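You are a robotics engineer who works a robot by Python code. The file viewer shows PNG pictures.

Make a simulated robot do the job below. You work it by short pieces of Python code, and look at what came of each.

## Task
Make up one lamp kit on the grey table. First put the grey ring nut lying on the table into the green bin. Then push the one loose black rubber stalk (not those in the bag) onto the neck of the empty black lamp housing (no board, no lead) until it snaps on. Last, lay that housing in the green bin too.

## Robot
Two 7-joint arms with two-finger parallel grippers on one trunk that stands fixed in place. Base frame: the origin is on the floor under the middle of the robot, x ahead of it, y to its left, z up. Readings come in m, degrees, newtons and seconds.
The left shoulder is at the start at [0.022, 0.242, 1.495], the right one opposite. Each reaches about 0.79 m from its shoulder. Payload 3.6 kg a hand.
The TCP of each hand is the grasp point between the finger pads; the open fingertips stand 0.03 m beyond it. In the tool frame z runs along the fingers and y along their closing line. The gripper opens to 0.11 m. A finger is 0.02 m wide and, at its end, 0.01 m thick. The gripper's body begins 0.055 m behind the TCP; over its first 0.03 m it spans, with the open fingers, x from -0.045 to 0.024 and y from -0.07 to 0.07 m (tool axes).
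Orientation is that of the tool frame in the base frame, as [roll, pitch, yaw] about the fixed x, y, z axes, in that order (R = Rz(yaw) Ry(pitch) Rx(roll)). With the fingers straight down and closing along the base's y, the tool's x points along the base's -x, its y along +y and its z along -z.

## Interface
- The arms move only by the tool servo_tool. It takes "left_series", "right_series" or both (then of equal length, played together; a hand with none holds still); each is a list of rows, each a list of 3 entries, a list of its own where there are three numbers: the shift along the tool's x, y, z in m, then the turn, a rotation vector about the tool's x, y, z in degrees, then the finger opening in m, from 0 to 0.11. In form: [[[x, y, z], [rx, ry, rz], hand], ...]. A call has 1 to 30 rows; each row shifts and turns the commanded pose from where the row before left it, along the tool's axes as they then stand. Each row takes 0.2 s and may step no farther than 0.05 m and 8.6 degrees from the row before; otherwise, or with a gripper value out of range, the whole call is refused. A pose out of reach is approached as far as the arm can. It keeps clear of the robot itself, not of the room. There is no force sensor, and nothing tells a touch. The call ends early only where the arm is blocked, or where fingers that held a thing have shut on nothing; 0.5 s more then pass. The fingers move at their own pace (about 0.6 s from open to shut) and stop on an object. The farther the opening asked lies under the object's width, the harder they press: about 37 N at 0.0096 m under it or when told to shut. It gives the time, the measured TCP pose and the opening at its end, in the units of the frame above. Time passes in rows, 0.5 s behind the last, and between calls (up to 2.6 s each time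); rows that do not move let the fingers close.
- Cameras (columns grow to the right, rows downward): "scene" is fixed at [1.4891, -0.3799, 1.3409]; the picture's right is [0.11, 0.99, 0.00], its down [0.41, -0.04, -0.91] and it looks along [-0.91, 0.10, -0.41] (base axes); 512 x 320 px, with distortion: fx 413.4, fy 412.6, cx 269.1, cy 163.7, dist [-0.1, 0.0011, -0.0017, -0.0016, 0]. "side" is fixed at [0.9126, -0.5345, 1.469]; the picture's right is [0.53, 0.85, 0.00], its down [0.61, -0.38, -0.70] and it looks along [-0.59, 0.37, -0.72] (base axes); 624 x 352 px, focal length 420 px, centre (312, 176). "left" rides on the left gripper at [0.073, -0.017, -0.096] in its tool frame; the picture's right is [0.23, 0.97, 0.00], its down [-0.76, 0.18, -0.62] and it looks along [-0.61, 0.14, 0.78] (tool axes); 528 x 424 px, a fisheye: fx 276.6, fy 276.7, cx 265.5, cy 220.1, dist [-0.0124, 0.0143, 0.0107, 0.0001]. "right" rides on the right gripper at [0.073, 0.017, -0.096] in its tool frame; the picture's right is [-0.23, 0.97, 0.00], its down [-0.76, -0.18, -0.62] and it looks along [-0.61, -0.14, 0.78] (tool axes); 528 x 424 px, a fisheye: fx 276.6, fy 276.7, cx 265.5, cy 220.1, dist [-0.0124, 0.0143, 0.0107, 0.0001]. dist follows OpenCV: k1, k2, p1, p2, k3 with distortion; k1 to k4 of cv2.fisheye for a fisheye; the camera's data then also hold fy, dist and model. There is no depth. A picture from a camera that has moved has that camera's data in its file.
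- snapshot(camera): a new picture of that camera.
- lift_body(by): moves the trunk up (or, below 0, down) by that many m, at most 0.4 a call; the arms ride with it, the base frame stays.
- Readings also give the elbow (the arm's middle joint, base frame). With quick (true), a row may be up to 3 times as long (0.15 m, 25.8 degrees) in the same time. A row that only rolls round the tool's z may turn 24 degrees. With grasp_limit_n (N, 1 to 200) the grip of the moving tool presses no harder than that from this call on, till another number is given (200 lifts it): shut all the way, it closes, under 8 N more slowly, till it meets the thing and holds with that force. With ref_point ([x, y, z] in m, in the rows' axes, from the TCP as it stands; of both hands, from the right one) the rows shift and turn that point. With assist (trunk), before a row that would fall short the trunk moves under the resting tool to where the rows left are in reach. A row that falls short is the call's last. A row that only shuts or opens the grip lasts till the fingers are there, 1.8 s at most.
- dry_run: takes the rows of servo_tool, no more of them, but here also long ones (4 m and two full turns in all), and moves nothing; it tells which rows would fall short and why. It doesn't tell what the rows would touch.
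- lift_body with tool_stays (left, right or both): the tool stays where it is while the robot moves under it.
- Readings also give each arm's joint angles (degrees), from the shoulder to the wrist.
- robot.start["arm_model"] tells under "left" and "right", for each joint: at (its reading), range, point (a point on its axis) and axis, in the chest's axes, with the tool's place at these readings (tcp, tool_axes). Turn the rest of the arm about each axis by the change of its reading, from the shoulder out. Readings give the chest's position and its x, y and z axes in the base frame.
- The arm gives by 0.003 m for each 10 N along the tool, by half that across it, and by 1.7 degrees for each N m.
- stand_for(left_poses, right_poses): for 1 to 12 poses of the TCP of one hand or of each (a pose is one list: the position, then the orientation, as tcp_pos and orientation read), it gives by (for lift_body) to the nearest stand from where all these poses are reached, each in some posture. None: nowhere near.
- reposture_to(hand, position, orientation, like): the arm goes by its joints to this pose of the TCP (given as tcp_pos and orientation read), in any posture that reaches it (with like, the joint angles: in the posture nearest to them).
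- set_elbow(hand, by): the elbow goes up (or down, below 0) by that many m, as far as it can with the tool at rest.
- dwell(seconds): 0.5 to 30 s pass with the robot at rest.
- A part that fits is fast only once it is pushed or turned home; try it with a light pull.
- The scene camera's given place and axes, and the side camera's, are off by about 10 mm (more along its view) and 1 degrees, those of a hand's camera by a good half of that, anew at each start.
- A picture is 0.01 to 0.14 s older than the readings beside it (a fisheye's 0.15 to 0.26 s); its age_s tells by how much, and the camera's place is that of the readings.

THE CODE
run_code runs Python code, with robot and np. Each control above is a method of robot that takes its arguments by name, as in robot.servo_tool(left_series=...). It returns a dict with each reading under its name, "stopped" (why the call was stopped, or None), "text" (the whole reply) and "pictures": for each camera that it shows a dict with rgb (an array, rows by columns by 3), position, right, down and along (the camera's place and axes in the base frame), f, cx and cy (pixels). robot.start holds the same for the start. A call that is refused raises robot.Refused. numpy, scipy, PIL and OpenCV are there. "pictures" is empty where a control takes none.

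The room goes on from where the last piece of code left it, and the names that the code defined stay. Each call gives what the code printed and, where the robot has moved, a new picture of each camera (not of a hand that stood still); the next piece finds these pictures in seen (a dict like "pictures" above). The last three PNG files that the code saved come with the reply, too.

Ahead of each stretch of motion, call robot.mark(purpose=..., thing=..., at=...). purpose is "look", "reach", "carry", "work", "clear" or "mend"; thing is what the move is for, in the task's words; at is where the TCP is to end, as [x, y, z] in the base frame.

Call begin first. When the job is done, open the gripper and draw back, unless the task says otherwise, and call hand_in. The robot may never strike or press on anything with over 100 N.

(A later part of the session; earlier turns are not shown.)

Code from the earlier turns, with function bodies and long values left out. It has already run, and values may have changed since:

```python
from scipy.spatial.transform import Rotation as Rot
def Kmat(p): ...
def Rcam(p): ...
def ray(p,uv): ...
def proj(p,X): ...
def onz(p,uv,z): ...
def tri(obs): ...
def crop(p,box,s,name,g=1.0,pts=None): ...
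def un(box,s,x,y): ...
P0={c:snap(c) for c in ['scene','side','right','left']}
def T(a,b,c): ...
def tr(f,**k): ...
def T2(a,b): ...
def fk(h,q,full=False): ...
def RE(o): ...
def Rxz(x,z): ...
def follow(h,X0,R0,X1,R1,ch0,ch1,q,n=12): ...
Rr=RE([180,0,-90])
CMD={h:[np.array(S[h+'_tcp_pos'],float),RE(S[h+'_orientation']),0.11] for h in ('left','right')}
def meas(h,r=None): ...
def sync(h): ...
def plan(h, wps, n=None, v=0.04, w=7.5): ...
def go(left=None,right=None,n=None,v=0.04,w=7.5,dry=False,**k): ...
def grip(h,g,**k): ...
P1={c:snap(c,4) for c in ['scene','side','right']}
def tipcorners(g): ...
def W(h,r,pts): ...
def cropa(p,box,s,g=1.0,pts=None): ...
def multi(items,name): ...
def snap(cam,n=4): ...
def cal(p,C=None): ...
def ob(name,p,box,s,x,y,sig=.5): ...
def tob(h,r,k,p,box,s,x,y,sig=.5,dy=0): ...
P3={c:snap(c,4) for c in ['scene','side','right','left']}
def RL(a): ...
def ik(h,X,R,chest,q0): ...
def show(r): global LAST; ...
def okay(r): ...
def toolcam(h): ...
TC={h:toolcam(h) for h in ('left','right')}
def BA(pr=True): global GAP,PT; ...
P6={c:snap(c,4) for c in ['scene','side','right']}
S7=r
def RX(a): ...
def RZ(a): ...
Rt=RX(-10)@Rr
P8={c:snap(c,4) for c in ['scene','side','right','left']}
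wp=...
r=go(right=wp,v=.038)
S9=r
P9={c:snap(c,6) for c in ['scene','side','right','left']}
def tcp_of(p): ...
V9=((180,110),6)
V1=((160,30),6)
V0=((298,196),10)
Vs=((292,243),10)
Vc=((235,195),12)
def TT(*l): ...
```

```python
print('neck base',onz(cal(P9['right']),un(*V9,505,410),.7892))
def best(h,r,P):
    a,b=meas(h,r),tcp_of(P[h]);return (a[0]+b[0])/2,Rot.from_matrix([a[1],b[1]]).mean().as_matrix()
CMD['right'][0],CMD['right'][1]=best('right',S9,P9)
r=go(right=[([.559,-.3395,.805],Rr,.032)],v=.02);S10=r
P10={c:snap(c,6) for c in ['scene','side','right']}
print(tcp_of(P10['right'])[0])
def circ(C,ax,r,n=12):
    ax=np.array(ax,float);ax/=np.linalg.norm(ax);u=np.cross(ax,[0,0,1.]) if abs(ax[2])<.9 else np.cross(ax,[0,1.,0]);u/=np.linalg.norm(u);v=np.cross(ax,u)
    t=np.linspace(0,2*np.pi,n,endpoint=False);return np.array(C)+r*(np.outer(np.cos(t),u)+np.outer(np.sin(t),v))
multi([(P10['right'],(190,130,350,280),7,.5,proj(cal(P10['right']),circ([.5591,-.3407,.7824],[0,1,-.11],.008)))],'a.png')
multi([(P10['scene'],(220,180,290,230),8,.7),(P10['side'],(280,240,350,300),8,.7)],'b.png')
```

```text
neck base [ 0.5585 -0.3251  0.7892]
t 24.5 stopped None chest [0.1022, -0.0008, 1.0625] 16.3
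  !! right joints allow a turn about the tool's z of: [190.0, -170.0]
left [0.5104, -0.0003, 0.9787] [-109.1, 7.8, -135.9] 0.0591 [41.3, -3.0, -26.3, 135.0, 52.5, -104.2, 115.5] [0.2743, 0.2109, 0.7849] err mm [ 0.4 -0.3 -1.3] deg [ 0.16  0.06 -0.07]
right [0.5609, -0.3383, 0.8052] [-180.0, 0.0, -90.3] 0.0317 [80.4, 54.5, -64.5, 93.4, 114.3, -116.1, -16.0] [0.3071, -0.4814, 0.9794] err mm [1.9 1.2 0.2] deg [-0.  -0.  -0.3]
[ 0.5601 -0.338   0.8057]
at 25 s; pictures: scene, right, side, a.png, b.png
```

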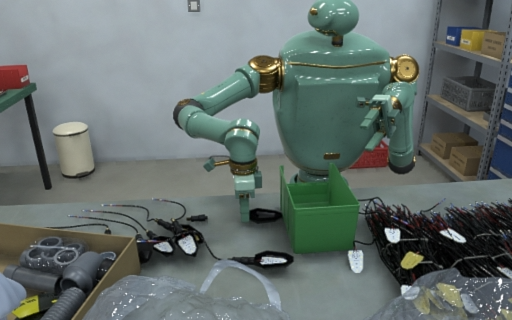

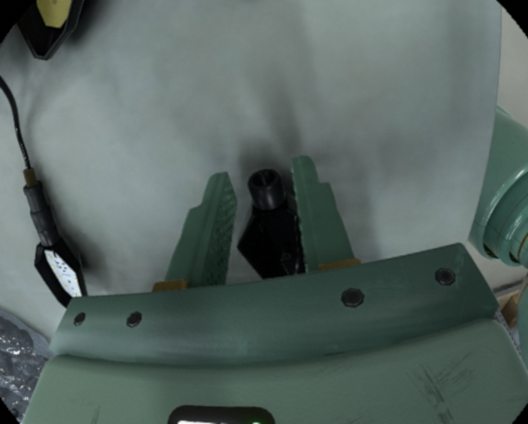

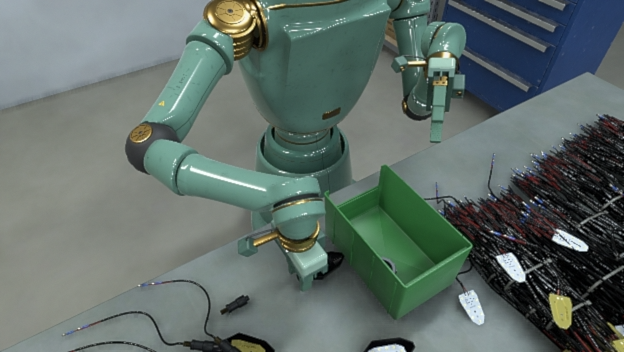

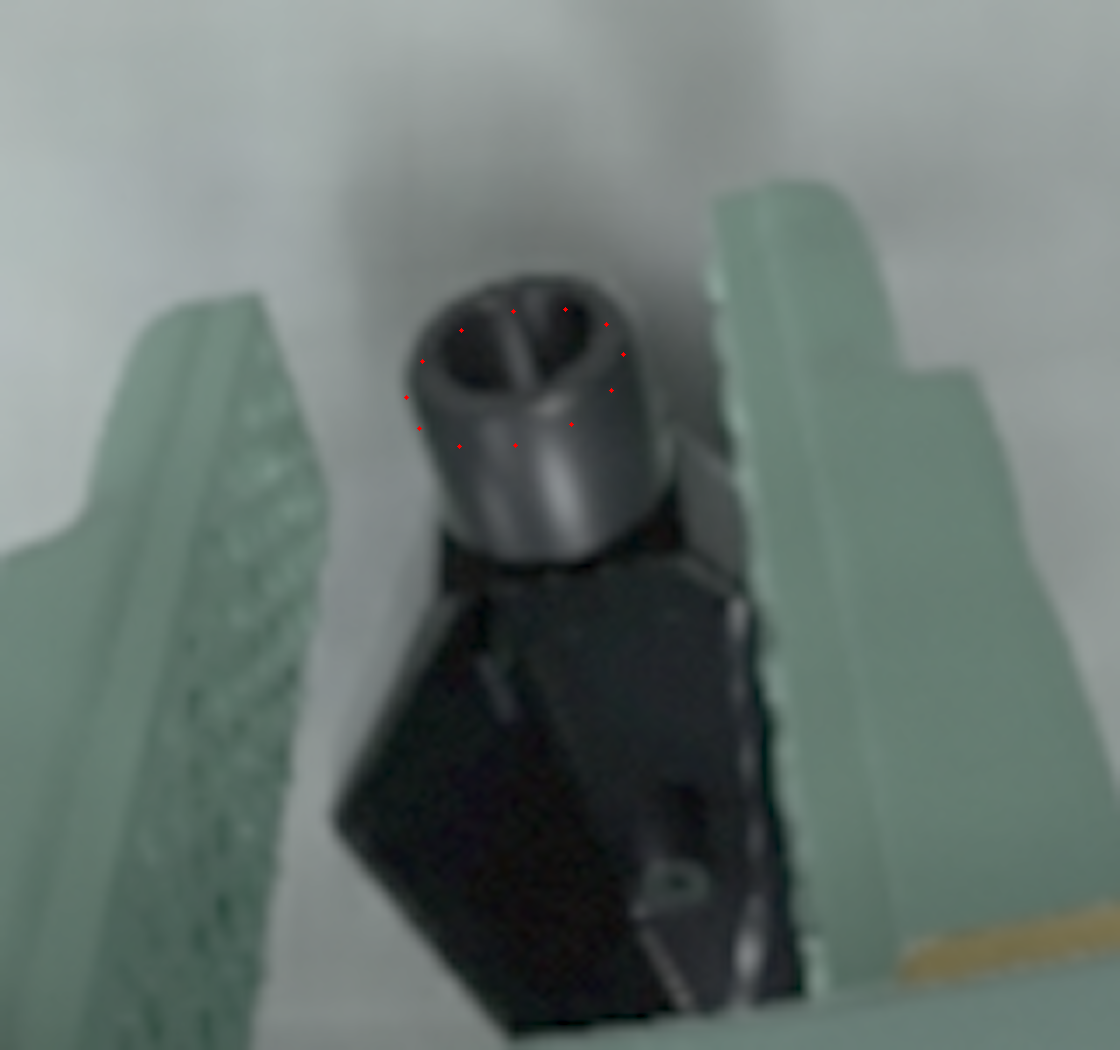

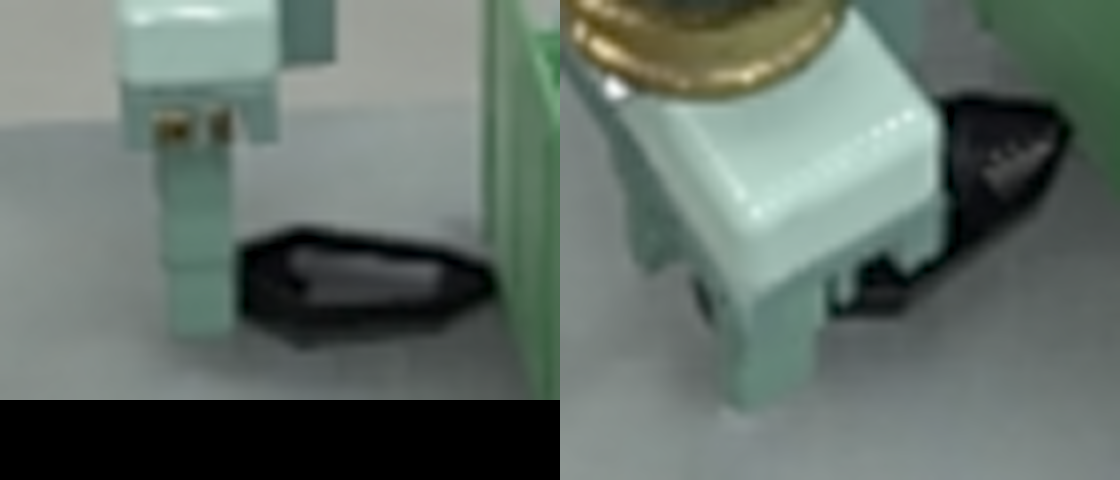

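```python
r=grip('right',0.0);S11=r
P11={c:snap(c,6) for c in ['scene','side','right']}
CMD['right'][0],CMD['right'][1]=best('right',S11,P11);print(CMD['right'])
multi([(P11['right'],(190,130,350,280),7,.5)],'a.png')
multi([(P11['scene'],(220,180,290,230),8,.7),(P11['side'],(280,240,350,300),8,.7)],'b.png')
cB=np.array([.102,0,1.062,16.3])
def ho(G,a):
    G=np.array(G);u=np.array([np.sin(np.radians(a)),np.cos(np.radians(a)),0]);N=G-.041*u+[0,0,.004]
    Rh=RZ(-a)@RX(6.5)@Rr;return N-Rh@[.003,0,.023],Rh,G,RL(a)
for G in ([.56,-.24,.965],[.60,-.27,.965],[.58,-.30,.96]):
    for a in (25,35,45):
        XR,RR,XL,RLl=ho(G,a)
        print(G,a,follow('left',CMD['left'][0],CMD['left'][1],XL,RLl,cB,cB,S11['left_joint angles'],8),follow('right',CMD['right'][0],Rr,XR,RR,cB,cB,S11['right_joint angles'],8))
        go(left=[(XL,RLl,.055)],right=[(XR,RR,None)],dry=True)
```

```text
t 25.4 stopped None chest [0.102, -0.0007, 1.0625] 16.3
  !! right joints allow a turn about the tool's z of: [190.0, -170.0]
left [0.5103, -0.0002, 0.9788] [-109.1, 7.8, -135.9] 0.0591 [41.3, -3.0, -26.3, 135.0, 52.5, -104.2, 115.5] [0.2743, 0.2109, 0.7849] err mm [ 0.3 -0.2 -1.2] deg [ 0.16  0.06 -0.07]
right [0.561, -0.3382, 0.8054] [-179.9, 0.0, -90.3] 0.0167 [80.4, 54.5, -64.4, 93.4, 114.2, -116.1, -16.1] [0.3071, -0.4814, 0.9794] err mm [2.  1.3 0.4] deg [-0.  -0.1 -0.3]
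[array([ 0.5606, -0.3381,  0.8056]), array([[-0.005 , -1.    ,  0.0017],
       [-1.    ,  0.005 ,  0.0001],
       [-0.0001, -0.0017, -1.    ]]), 0.0]
[0.56, -0.24, 0.965] 25 (0, 0.0, array([ 57., -23., -62.,  82., -22., -66., 164.]), array([0.311, 0.096, 0.854])) (0, 0.0, array([ 111.,   53.,  -74.,   99.,  145., -129.,   29.]), array([ 0.328, -0.475,  1.084]))
8 rows: every row is in reach
[0.56, -0.24, 0.965] 35 (0, 0.0, array([ 49., -23., -53.,  86., -17., -50., 141.]), array([0.287, 0.099, 0.833])) (0, 0.0, array([ 112.,   54.,  -75.,  102.,  144., -128.,   40.]), array([ 0.325, -0.478,  1.086]))
8 rows: every row is in reach
[0.56, -0.24, 0.965] 45 (0, 0.0, array([ 46., -23., -46.,  88.,   2., -42., 116.]), array([0.278, 0.101, 0.825])) (0, 0.0, array([ 114.,   55.,  -78.,  104.,  143., -126.,   50.]), array([ 0.322, -0.479,  1.091]))
8 rows: every row is in reach
[0.6, -0.27, 0.965] 25 (11.8, 11.8, array([ 70., -23., -67.,  69., -16., -61., 172.]), array([0.35 , 0.095, 0.901])) (0, 0.0, array([ 110.,   51.,  -73.,   87.,  143., -132.,   21.]), array([ 0.34 , -0.464,  1.081]))
9 rows: left hand would fall short: row 9 (row 9: joint 2, 7 at its end (1 is at the shoulder); short by 0.013 m and 1.0 degrees; another posture of the arm reaches the last pose; with assist the robot looks for a place from which the rows are in reach)
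[0.6, -0.27, 0.965] 35 (0, 0.0, array([ 65., -23., -60.,  70., -17., -48., 160.]), array([0.339, 0.097, 0.885])) (0, 0.0, array([ 111.,   52.,  -75.,   90.,  142., -130.,   31.]), array([ 0.335, -0.468,  1.084]))
9 rows: every row is in reach
[0.6, -0.27, 0.965] 45 (0, 0.0, array([ 60., -23., -51.,  72.,  -4., -34., 131.]), array([0.327, 0.099, 0.868])) (0, 0.0, array([ 112.,   52.,  -76.,   92.,  141., -128.,   42.]), array([ 0.332, -0.471,  1.086]))
9 rows: every row is in reach
[0.58, -0.3, 0.96] 25 (29.2, 29.2, array([ 71., -23., -71.,  70., -13., -60., 172.]), array([0.352, 0.095, 0.905])) (0, 0.0, array([ 109.,   57.,  -72.,   91.,  144., -132.,   19.]), array([ 0.315, -0.486,  1.076]))
9 rows: left hand would fall short: row 8, 9 (row 8: joint 2, 7 at its end (1 is at the shoulder); short by 0.015 m and 1.0 degrees; no clear posture reaches the last pose from here; with assist the robot looks for a place from which the rows are in reach)
[0.58, -0.3, 0.96] 35 (8.1, 8.1, array([ 72., -23., -71.,  68., -13., -52., 172.]), array([0.355, 0.095, 0.91 ])) (0, 0.0, array([ 110.,   58.,  -73.,   94.,  143., -130.,   30.]), array([ 0.31 , -0.49 ,  1.077]))
9 rows: left hand would fall short: row 9 (row 9: joint 2, 7 at its end (1 is at the shoulder); short by 0.008 m and 1.0 degrees; the last pose is in reach with the trunk moved by -0.1 m; with assist the robot looks for a place from which the rows are in reach)
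[0.58, -0.3, 0.96] 45 (0, 0.0, array([ 67., -23., -63.,  68., -12., -38., 154.]), array([0.343, 0.096, 0.891])) (0, 0.0, array([ 110.,   58.,  -74.,   96.,  142., -129.,   41.]), array([ 0.308, -0.492,  1.078]))
9 rows: every row is in reach
at 25 s; pictures: scene, right, side, a.png, b.png
```

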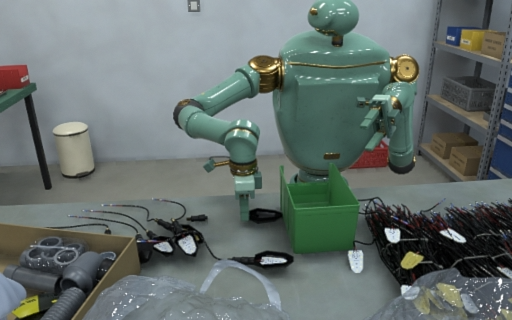

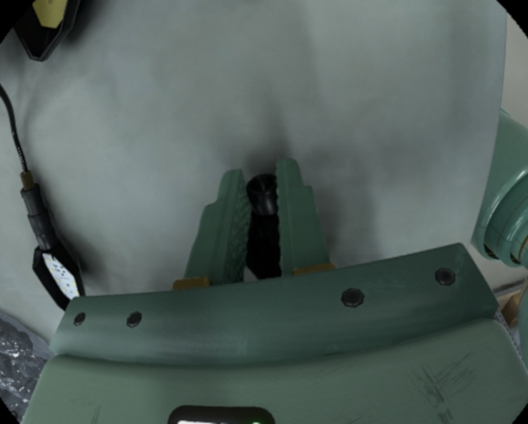

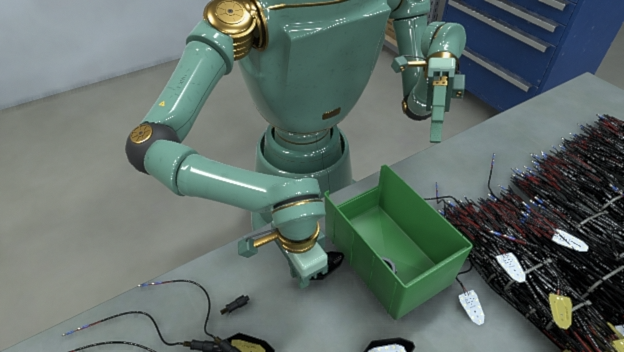

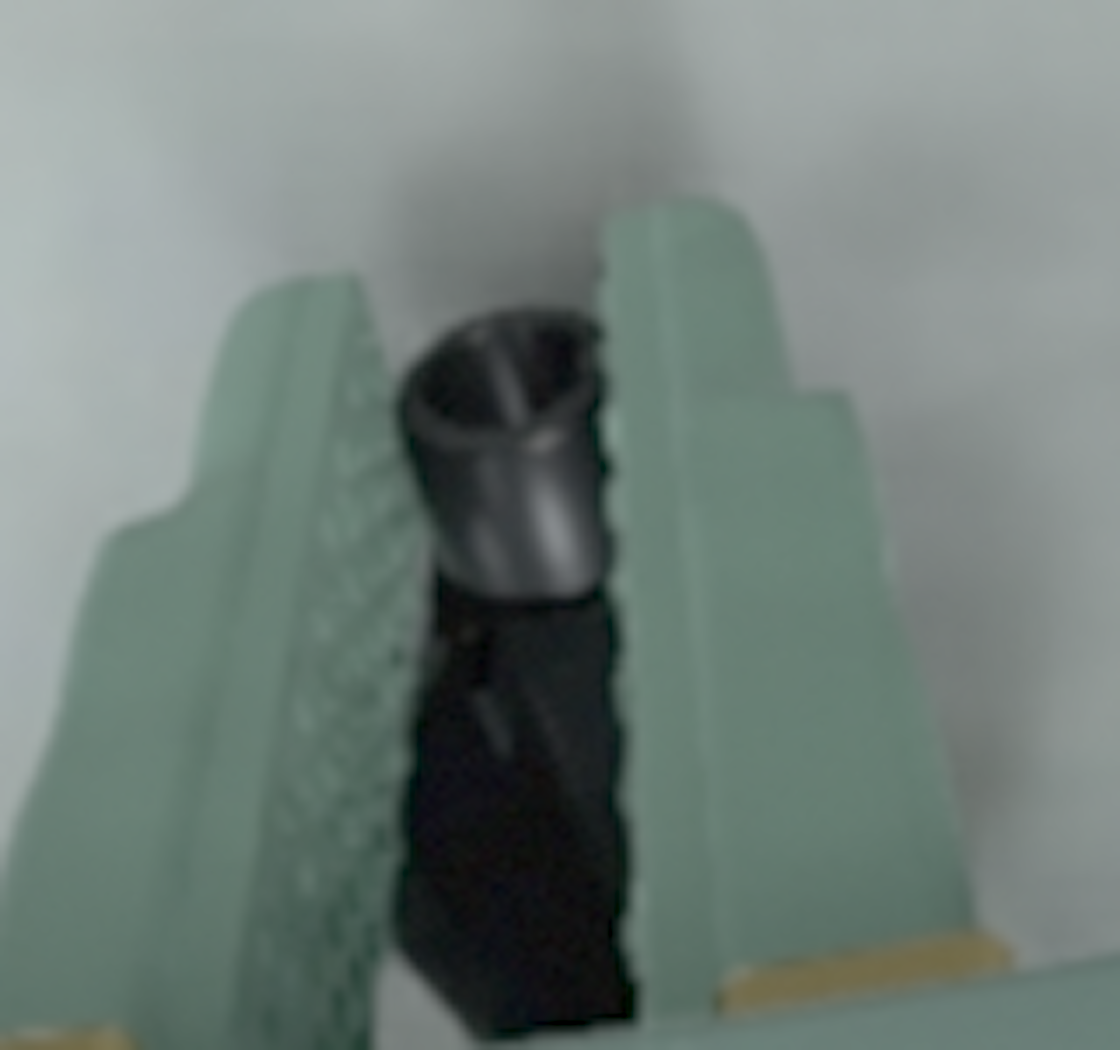

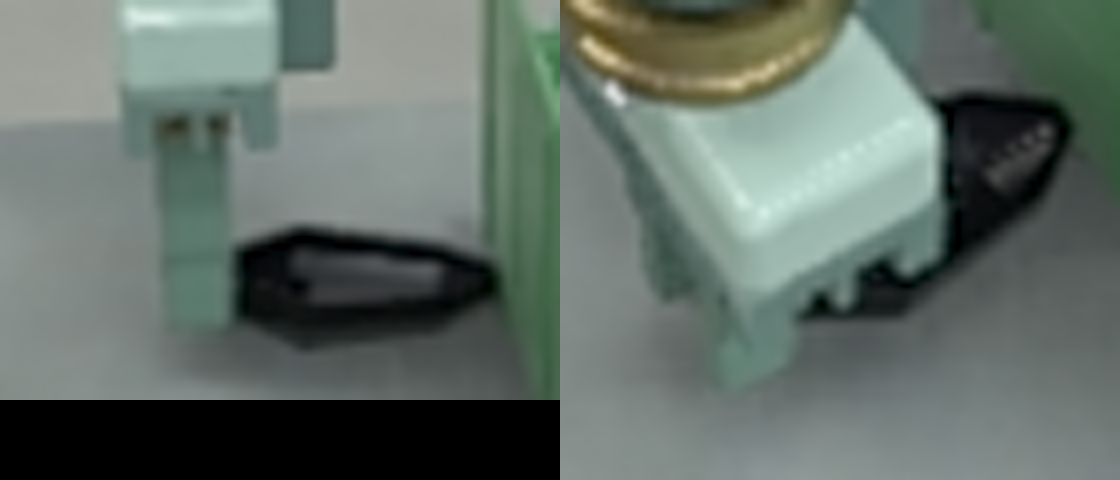

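```python
A=40;G=np.array([.565,-.225,.965])
XR,RR,XL,RLl=ho(G,A);print(XR)
CMD['left'][0],CMD['left'][1]=best('left',S11,P9)
wr=[([.560,-.352,.85],Rr,None),([.552,-.35,.935],RZ(-15)@RX(3)@Rr,None),([.543,-.305,.985],RZ(-32)@RX(5)@Rr,None),(XR,RR,None)]
wl=[(XL-.075*RLl[:,2],RLl,.055)]
go(left=wl,right=wr,dry=True,v=.03)
robot.mark(purpose='carry',thing='empty black lamp housing',at=XR.tolist())
r=go(left=wl,right=wr,v=.03)
def settle(cams=('scene','side','right','left'),n=8):
    r=robot.dwell(seconds=.5);show(r);return r,{c:snap(c,n) for c in cams}
S12,P12=settle()
multi([(P12['left'],(120,0,420,280),4,.6)],'a.png')
multi([(P12['scene'],(230,60,370,170),5,.7),(P12['side'],(300,90,440,230),4,.7)],'b.png')
```

```text
[ 0.5389 -0.2561  0.9922]
10 rows: every row is in reach
t 26.9 stopped stopped in row 6 (right hand): the held thing left the tool; the commanded pose is now the measured one chest [0.1019, -0.0008, 1.0629] 16.3
  !! left joints allow a turn about the tool's z of: [360.0, 0.0]
  !! right joints allow a turn about the tool's z of: [180.0, -200.0]
  !! stopped in row 6 (right hand): the held thing left the tool; the commanded pose is now the measured one
left [0.5066, -0.101, 0.9697] [-98.1, 3.7, -132.3] 0.0561 [35.0, -11.1, -41.3, 124.1, 21.0, -75.0, 111.5] [0.2379, 0.165, 0.7768] err mm [-0.9 75.8  4.7] deg [ 8.11  3.67 -2.03]
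right [0.5504, -0.3477, 0.9431] [-179.9, 3.4, -107.7] 0.0 [101.8, 59.1, -70.1, 95.2, 138.1, -130.0, 10.8] [0.3054, -0.4955, 1.0536] err mm [ 11.5 -91.6 -49.1] deg [-2.78  1.42 22.29]
t 27.4 stopped None chest [0.1018, -0.0008, 1.0629] 16.3
left [0.5067, -0.1006, 0.97] [-98.1, 3.8, -132.4] 0.0561 [35.1, -11.1, -41.2, 124.2, 21.2, -75.1, 111.5] [0.2379, 0.165, 0.7768] err mm [-0.8 76.2  5. ] deg [ 8.19  3.59 -2.13]
right [0.5502, -0.3479, 0.9432] [-180.0, 3.4, -107.5] 0.0 [101.9, 59.1, -70.1, 95.1, 138.2, -130.0, 10.6] [0.3054, -0.4955, 1.0536] err mm [ 11.3 -91.8 -49. ] deg [-2.74  1.5  22.49]
at 27 s; pictures: scene, right, left, side, a.png, b.png
```

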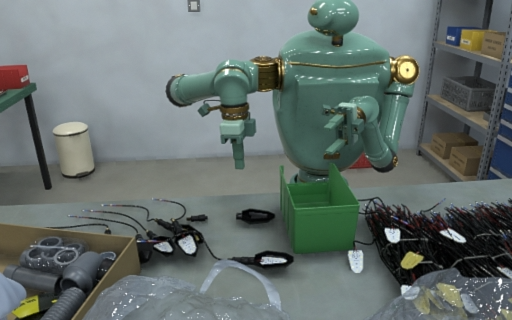

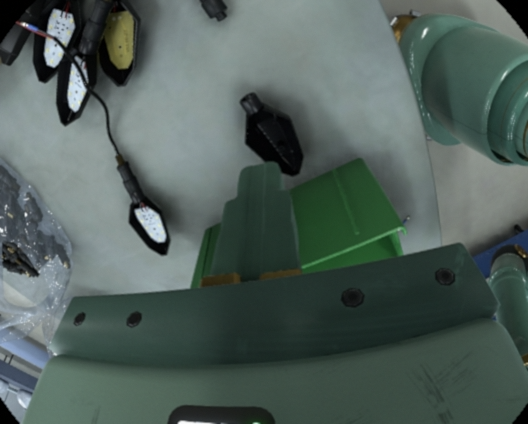

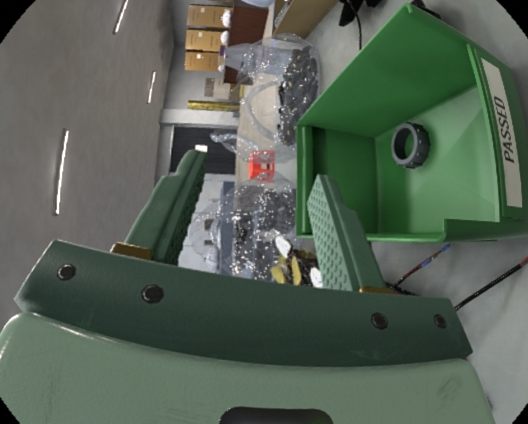

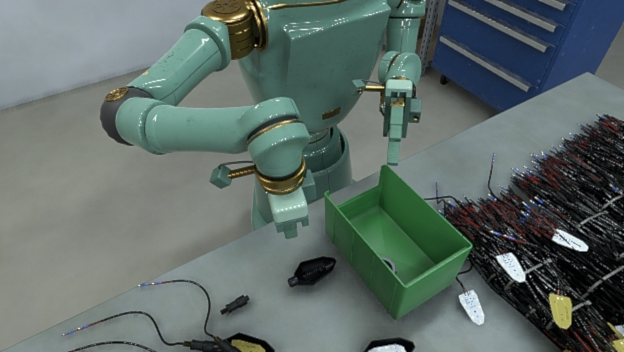

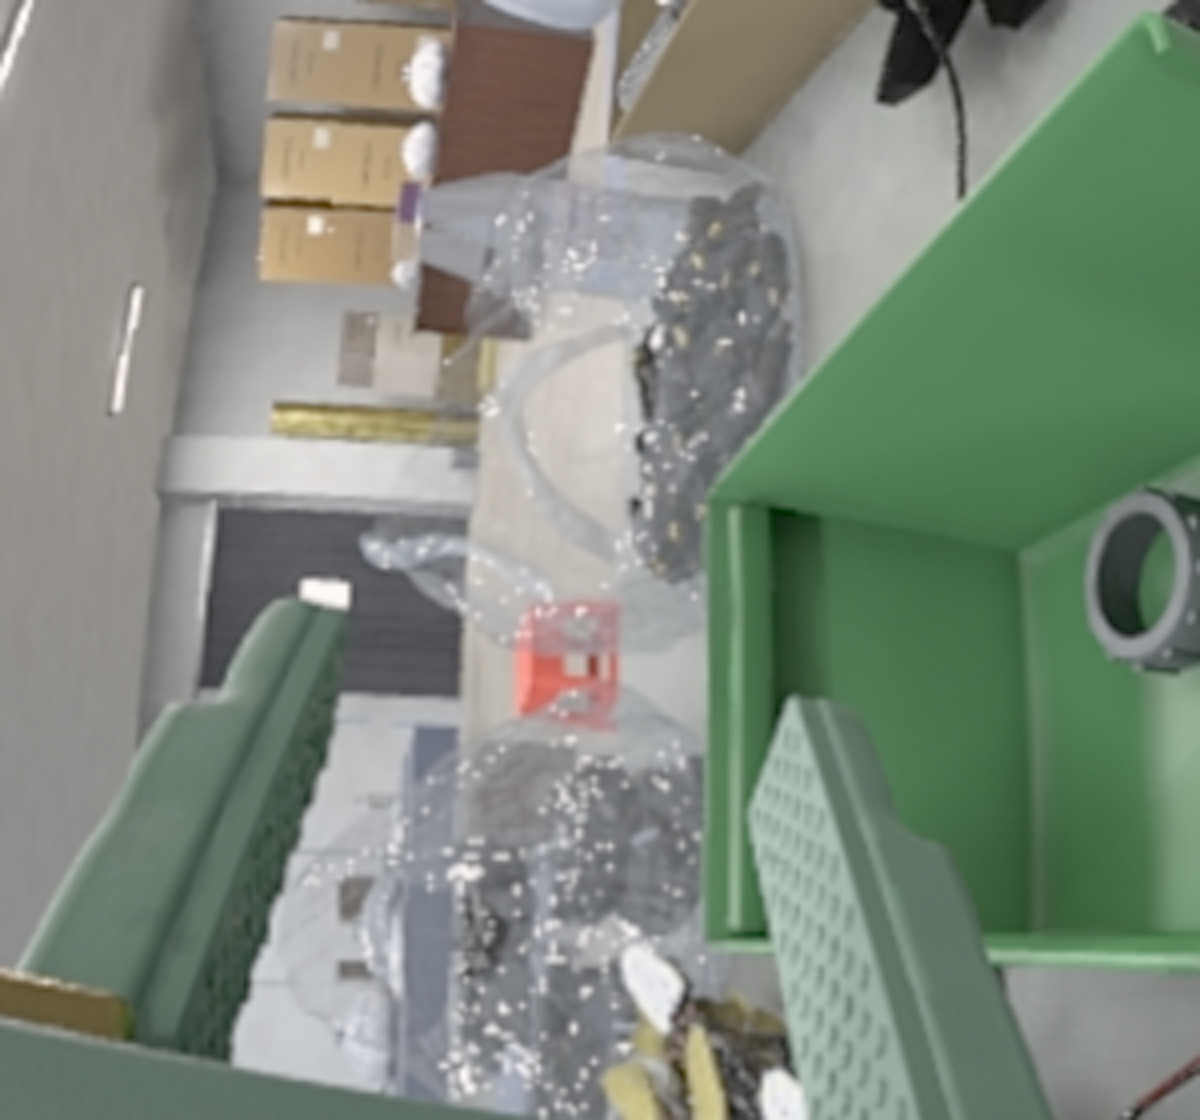

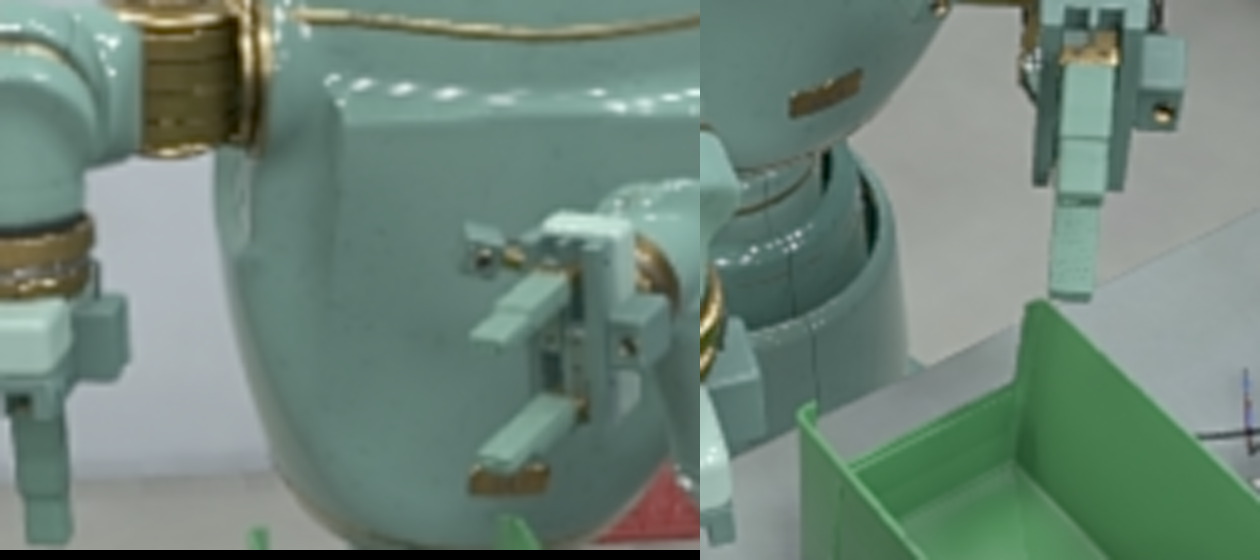

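```python
for h in CMD: CMD[h][0],CMD[h][1]=best(h,S12,P12)
CMD['left'][2]=.056
tc=cal(TC['right'])
print('neck end in tool',onz(tc,un((190,130),7,510,378),.023),'base',onz(tc,un((190,130),7,540,597),.0165),'corners',onz(tc,un((190,130),7,357,272),.031),onz(tc,un((190,130),7,605,212),.031),onz(tc,un((190,130),7,431,505),.031))
multi([(P12['right'],(225,80,325,185),9,.5)],'a.png')
multi([(P12['scene'],(230,195,285,235),12,.45),(P12['side'],(282,248,342,296),10,.45)],'b.png')
multi([(P11['right'],(225,150,305,230),12,.5,proj(tc,tipcorners(.0167)))],'c.png')
```

```text
neck end in tool [0.0026 0.0007 0.023 ] base [-0.0122 -0.0004  0.0165] corners [ 0.0095 -0.0094  0.031 ] [0.0103 0.0095 0.031 ] [-0.0121 -0.0094  0.031 ]
at 27 s; pictures: a.png, b.png, c.png
```

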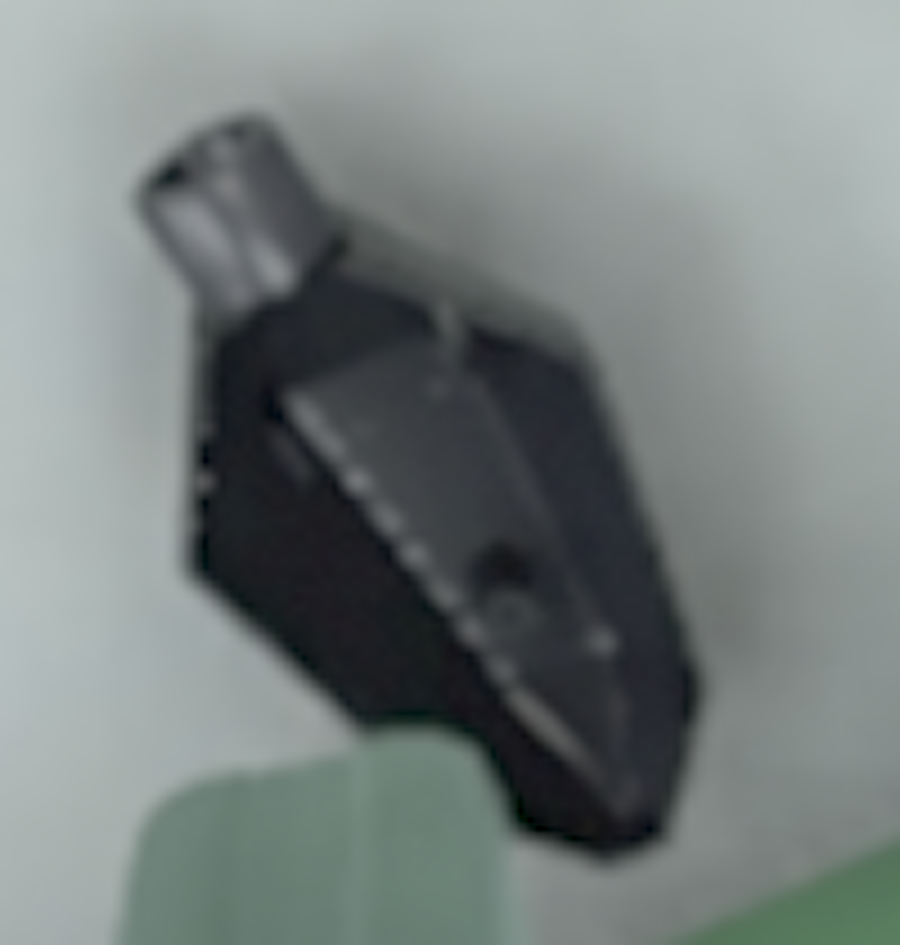

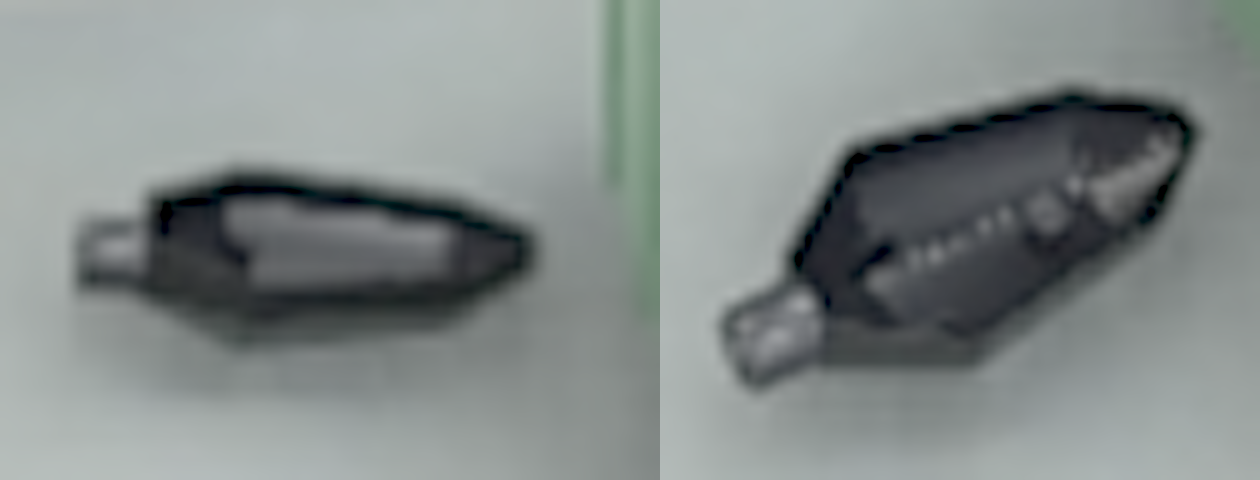

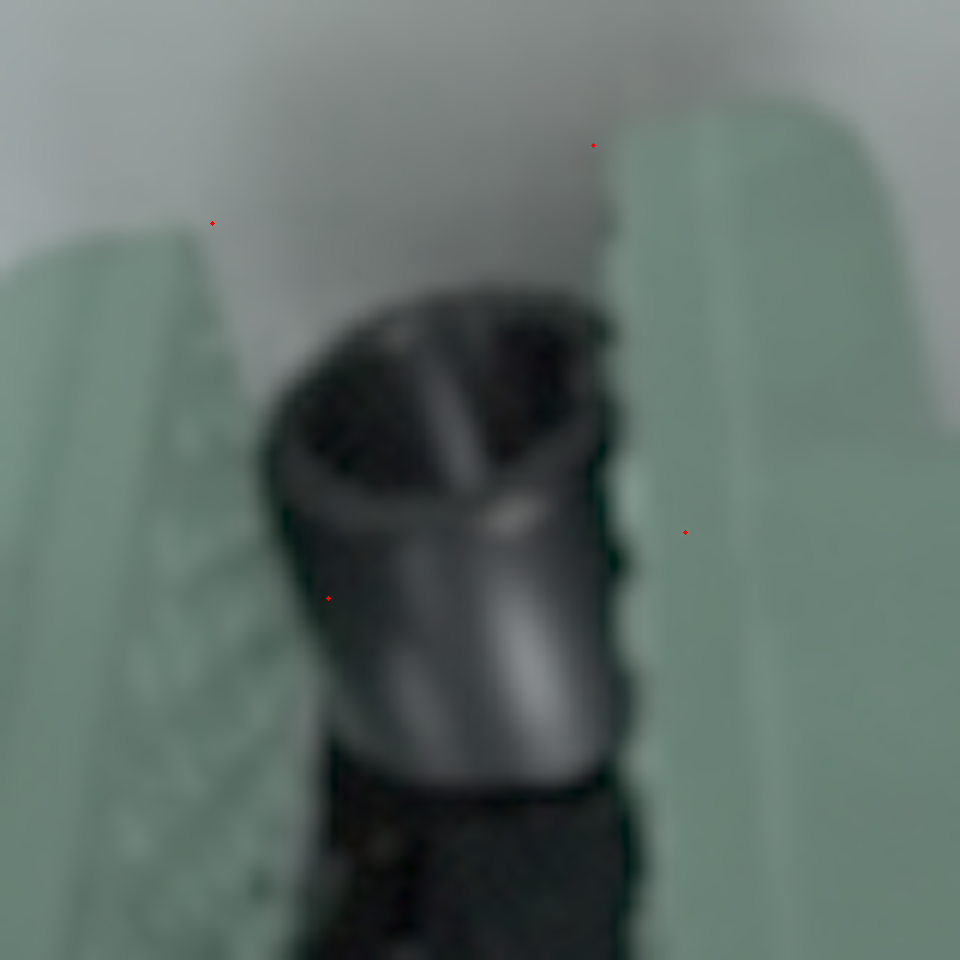

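```python
Vr=((225,80),9);Vs=((282,248),10);Vc=((230,195),12)
N=TT((P12['right'],Vr,(199,156)),(P12['scene'],Vc,(78,255)),(P12['side'],Vs,(738-660,354)));print('neck',N,onz(cal(P12['right']),un(*Vr,199,156),.7824))
Tp=TT((P12['right'],Vr,(638,856)),(P12['side'],Vs,(1192-660,118)));print('tip',Tp,onz(cal(P12['right']),un(*Vr,638,856),.780))
for n,xy,z in [('w+',(186,575),.787),('w-',(588,368),.787),('2-',(704,688),.782),('base top',(280,292),.7892)]: print(n,onz(cal(P12['right']),un(*Vr,*xy),z))
multi([(S7['pictures']['right'],(190,115,340,240),7,.6)],'a.png')
multi([(P9['right'],(20,130,120,300),6,.5),(P8['right'],(0,0,80,180),6,.5)],'b.png')
```

```text
neck (array([ 0.5587, -0.3603,  0.7807]), [0.0001, 0.0002, 0.0002]) [ 0.5584 -0.3606  0.7824]
tip (array([ 0.5604, -0.2595,  0.7792]), [0.0006, 0.0006]) [ 0.5601 -0.2593  0.78  ]
w+ [ 0.5845 -0.3216  0.787 ]
w- [ 0.5349 -0.3209  0.787 ]
2- [ 0.5425 -0.2773  0.782 ]
base top [ 0.5578 -0.3452  0.7892]
Traceback (most recent call last):
  File "code27", line 6, in <module>
    multi([(S7['pictures']['right'],(190,115,340,240),7,.6)],'a.png')
            ~~~~~~~~~~~~~~^^^^^^^^^
KeyError: 'right'
at 27 s; pictures: none, as the robot has not moved
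```

```python
Rh0=RZ(-1)@Rr
robot.mark(purpose='mend',thing='empty black lamp housing',at=[.5592,-.3255,.7965])
r=go(right=[([.556,-.333,.90],RZ(-7)@Rr,.068),([.5592,-.3255,.85],Rh0,.068),([.5592,-.3255,.7965],Rh0,.068)],v=.028)
S13,P13=settle(('scene','side','right'))
print(tcp_of(P13['right'])[0])
multi([(P13['right'],(170,90,370,290),5,.5)],'a.png')
multi([(P13['scene'],(220,180,290,235),9,.6),(P13['side'],(275,240,350,305),8,.6)],'b.png')
```

```text
t 29.2 stopped None chest [0.1019, -0.0008, 1.063] 16.3
  !! right joints allow a turn about the tool's z of: [190.0, -180.0]
left [0.5067, -0.1005, 0.9701] [-98.1, 3.7, -132.4] 0.0561 [35.1, -11.1, -41.1, 124.2, 21.2, -75.1, 111.5] [0.2379, 0.165, 0.7768] err mm [-0.1  0.8 -0.8] deg [-0.08  0.08 -0.07]
right [0.5606, -0.3277, 0.7953] [-179.8, -0.1, -90.8] 0.0676 [79.8, 53.1, -65.4, 93.8, 112.4, -114.6, -14.4] [0.3132, -0.4739, 0.9729] err mm [ 1.4 -2.2 -1.2] deg [-0.1 -0.2  0.2]
t 29.7 stopped None chest [0.1018, -0.0008, 1.063] 16.3
left [0.5067, -0.1005, 0.97] [-98.1, 3.8, -132.4] 0.0561 [35.1, -11.1, -41.2, 124.2, 21.2, -75.1, 111.5] [0.2379, 0.165, 0.7768] err mm [-0.1  0.8 -0.9] deg [-0.01  0.01 -0.07]
right [0.5604, -0.3259, 0.7951] [-179.8, -0.2, -90.8] 0.0676 [79.8, 53.3, -65.5, 94.1, 112.5, -114.6, -14.2] [0.3137, -0.4759, 0.9754] err mm [ 1.2 -0.4 -1.4] deg [-0.2 -0.2  0.2]
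[ 0.5604 -0.3261  0.7959]
at 30 s; pictures: scene, right, side, a.png, b.png
```

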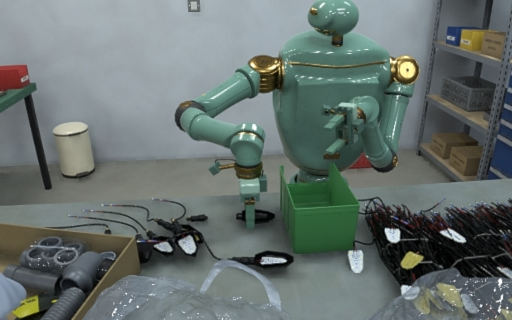

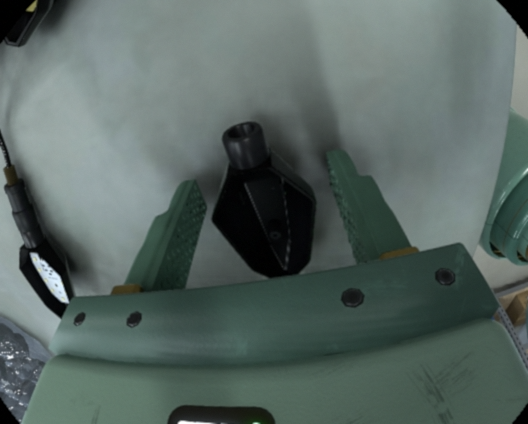

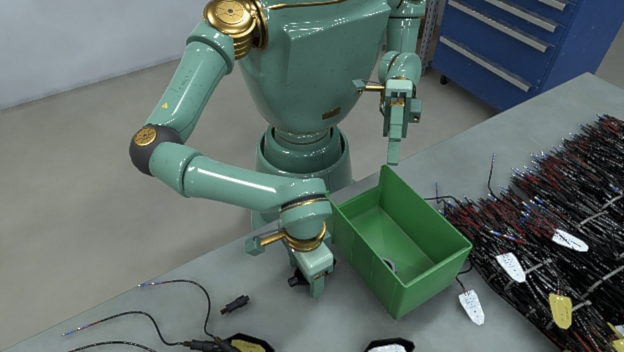

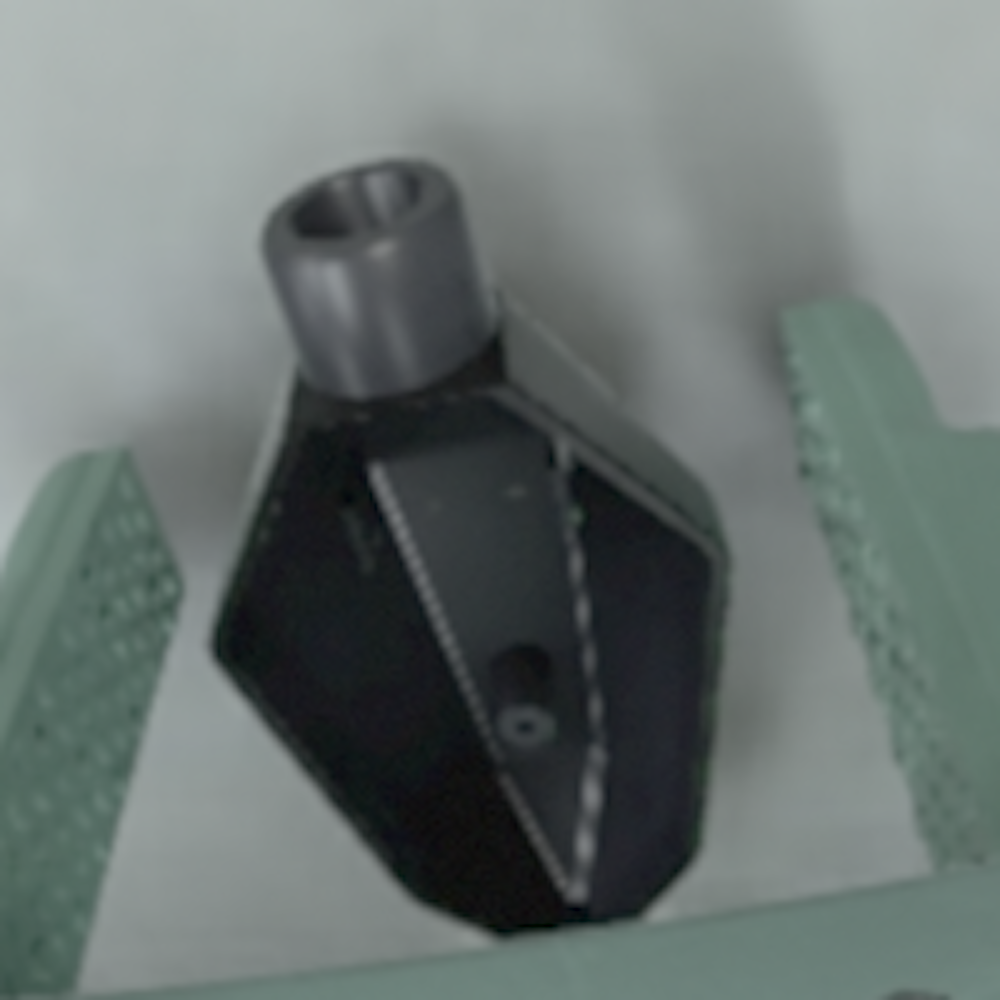

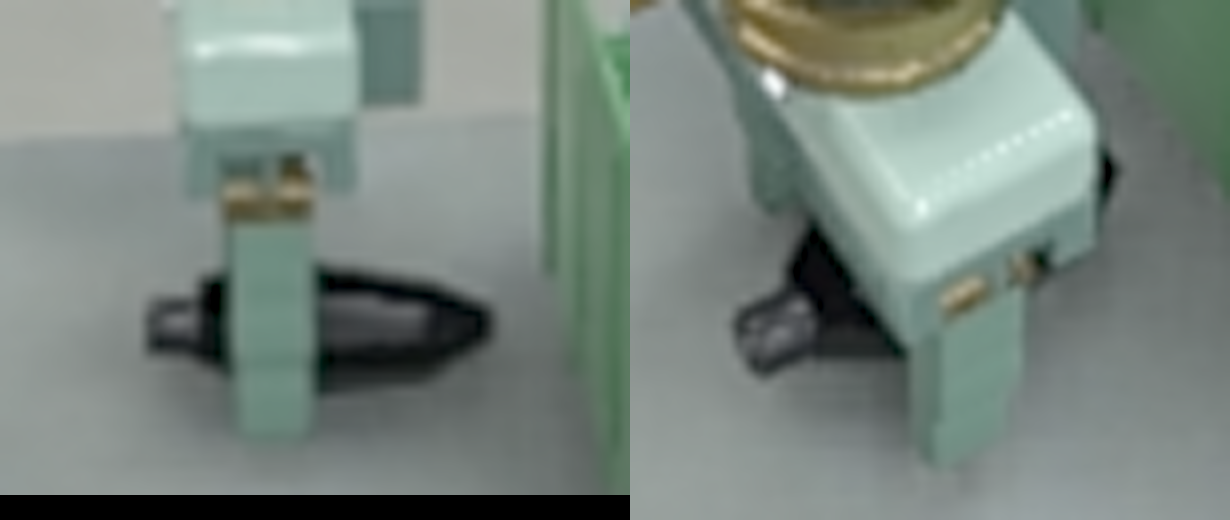

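```python
V13=((170,90),5)
for n,a,b in [('neck',(356,203),(199,156)),('w+',(211,652),(186,575)),('w-',(731,562),(588,368)),('post',(526,725),(512,615)),('2-',(700,862),(704,688))]: print(n,TT((P13['right'],V13,a),(P12['right'],Vr,b)))
r=grip('right',0.0)
P14={'right':snap('right',6)};S14=r
CMD['right'][0],CMD['right'][1]=best('right',S14,P14)
if r['right_opening']>.04:
    r=go(right=[(CMD['right'][0]+[0,-.003,.03],None,None)],n=3)
    S15,P15=settle(('scene','side','right'))
    multi([(P14['right'],(190,105,340,290),4,.5),(P15['right'],(190,105,340,290),4,.5)],'a.png')
    multi([(P15['scene'],(220,170,290,235),9,.6),(P15['side'],(275,230,350,305),8,.6)],'b.png')
```

```text
neck (array([ 0.5621, -0.3575,  0.7687]), [0.0009, 0.0009])
w+ (array([ 0.586 , -0.3216,  0.7859]), [0.0012, 0.0012])
w- (array([ 0.5353, -0.3199,  0.7845]), [0.0001, 0.0001])
post (array([ 0.5612, -0.2895,  0.7671]), [0.001, 0.001])
2- (array([ 0.5434, -0.2772,  0.7824]), [0.001, 0.001])
t 30.6 stopped None chest [0.1018, -0.0008, 1.063] 16.3
  !! right joints allow a turn about the tool's z of: [190.0, -180.0]
left [0.5067, -0.1005, 0.97] [-98.1, 3.8, -132.4] 0.0561 [35.1, -11.1, -41.2, 124.2, 21.2, -75.1, 111.5] [0.2379, 0.165, 0.7768] err mm [-0.1  0.8 -0.9] deg [-0.01  0.01 -0.07]
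right [0.5604, -0.3262, 0.7953] [-179.9, -0.1, -90.8] 0.0504 [79.8, 53.3, -65.5, 94.0, 112.6, -114.7, -14.2] [0.308, -0.4773, 0.9734] err mm [ 1.2 -0.7 -1.2] deg [-0.1 -0.1  0.2]
t 31.5 stopped None chest [0.1018, -0.0008, 1.063] 16.3
  !! right joints allow a turn about the tool's z of: [190.0, -180.0]
left [0.5058, -0.1009, 0.97] [-98.1, 3.7, -132.4] 0.0561 [35.1, -11.1, -41.2, 124.2, 21.2, -75.0, 111.5] [0.2379, 0.165, 0.7768] err mm [-1.   0.4 -0.9] deg [-0.08  0.08 -0.07]
right [0.5602, -0.3276, 0.8262] [-179.9, -0.1, -90.8] 0.0504 [83.8, 54.2, -66.0, 95.0, 117.6, -118.8, -11.6] [0.3129, -0.4787, 0.9901] err mm [-0.1  1.7  0.5] deg [-0.05  0.06  0.08]
t 32.0 stopped None chest [0.1019, -0.0008, 1.0629] 16.3
left [0.5058, -0.101, 0.9699] [-98.1, 3.8, -132.3] 0.0561 [35.1, -11.1, -41.1, 124.2, 21.2, -75.1, 111.5] [0.2379, 0.165, 0.7768] err mm [-1.   0.3 -1. ] deg [-0.01  0.01  0.03]
right [0.5603, -0.3276, 0.8261] [-179.9, -0.1, -90.8] 0.0504 [83.8, 54.1, -66.0, 94.9, 117.6, -118.8, -11.6] [0.3129, -0.4787, 0.9901] err mm [-0.   1.7  0.4] deg [-0.05  0.06  0.08]
at 32 s; pictures: scene, right, side, a.png, b.png
```

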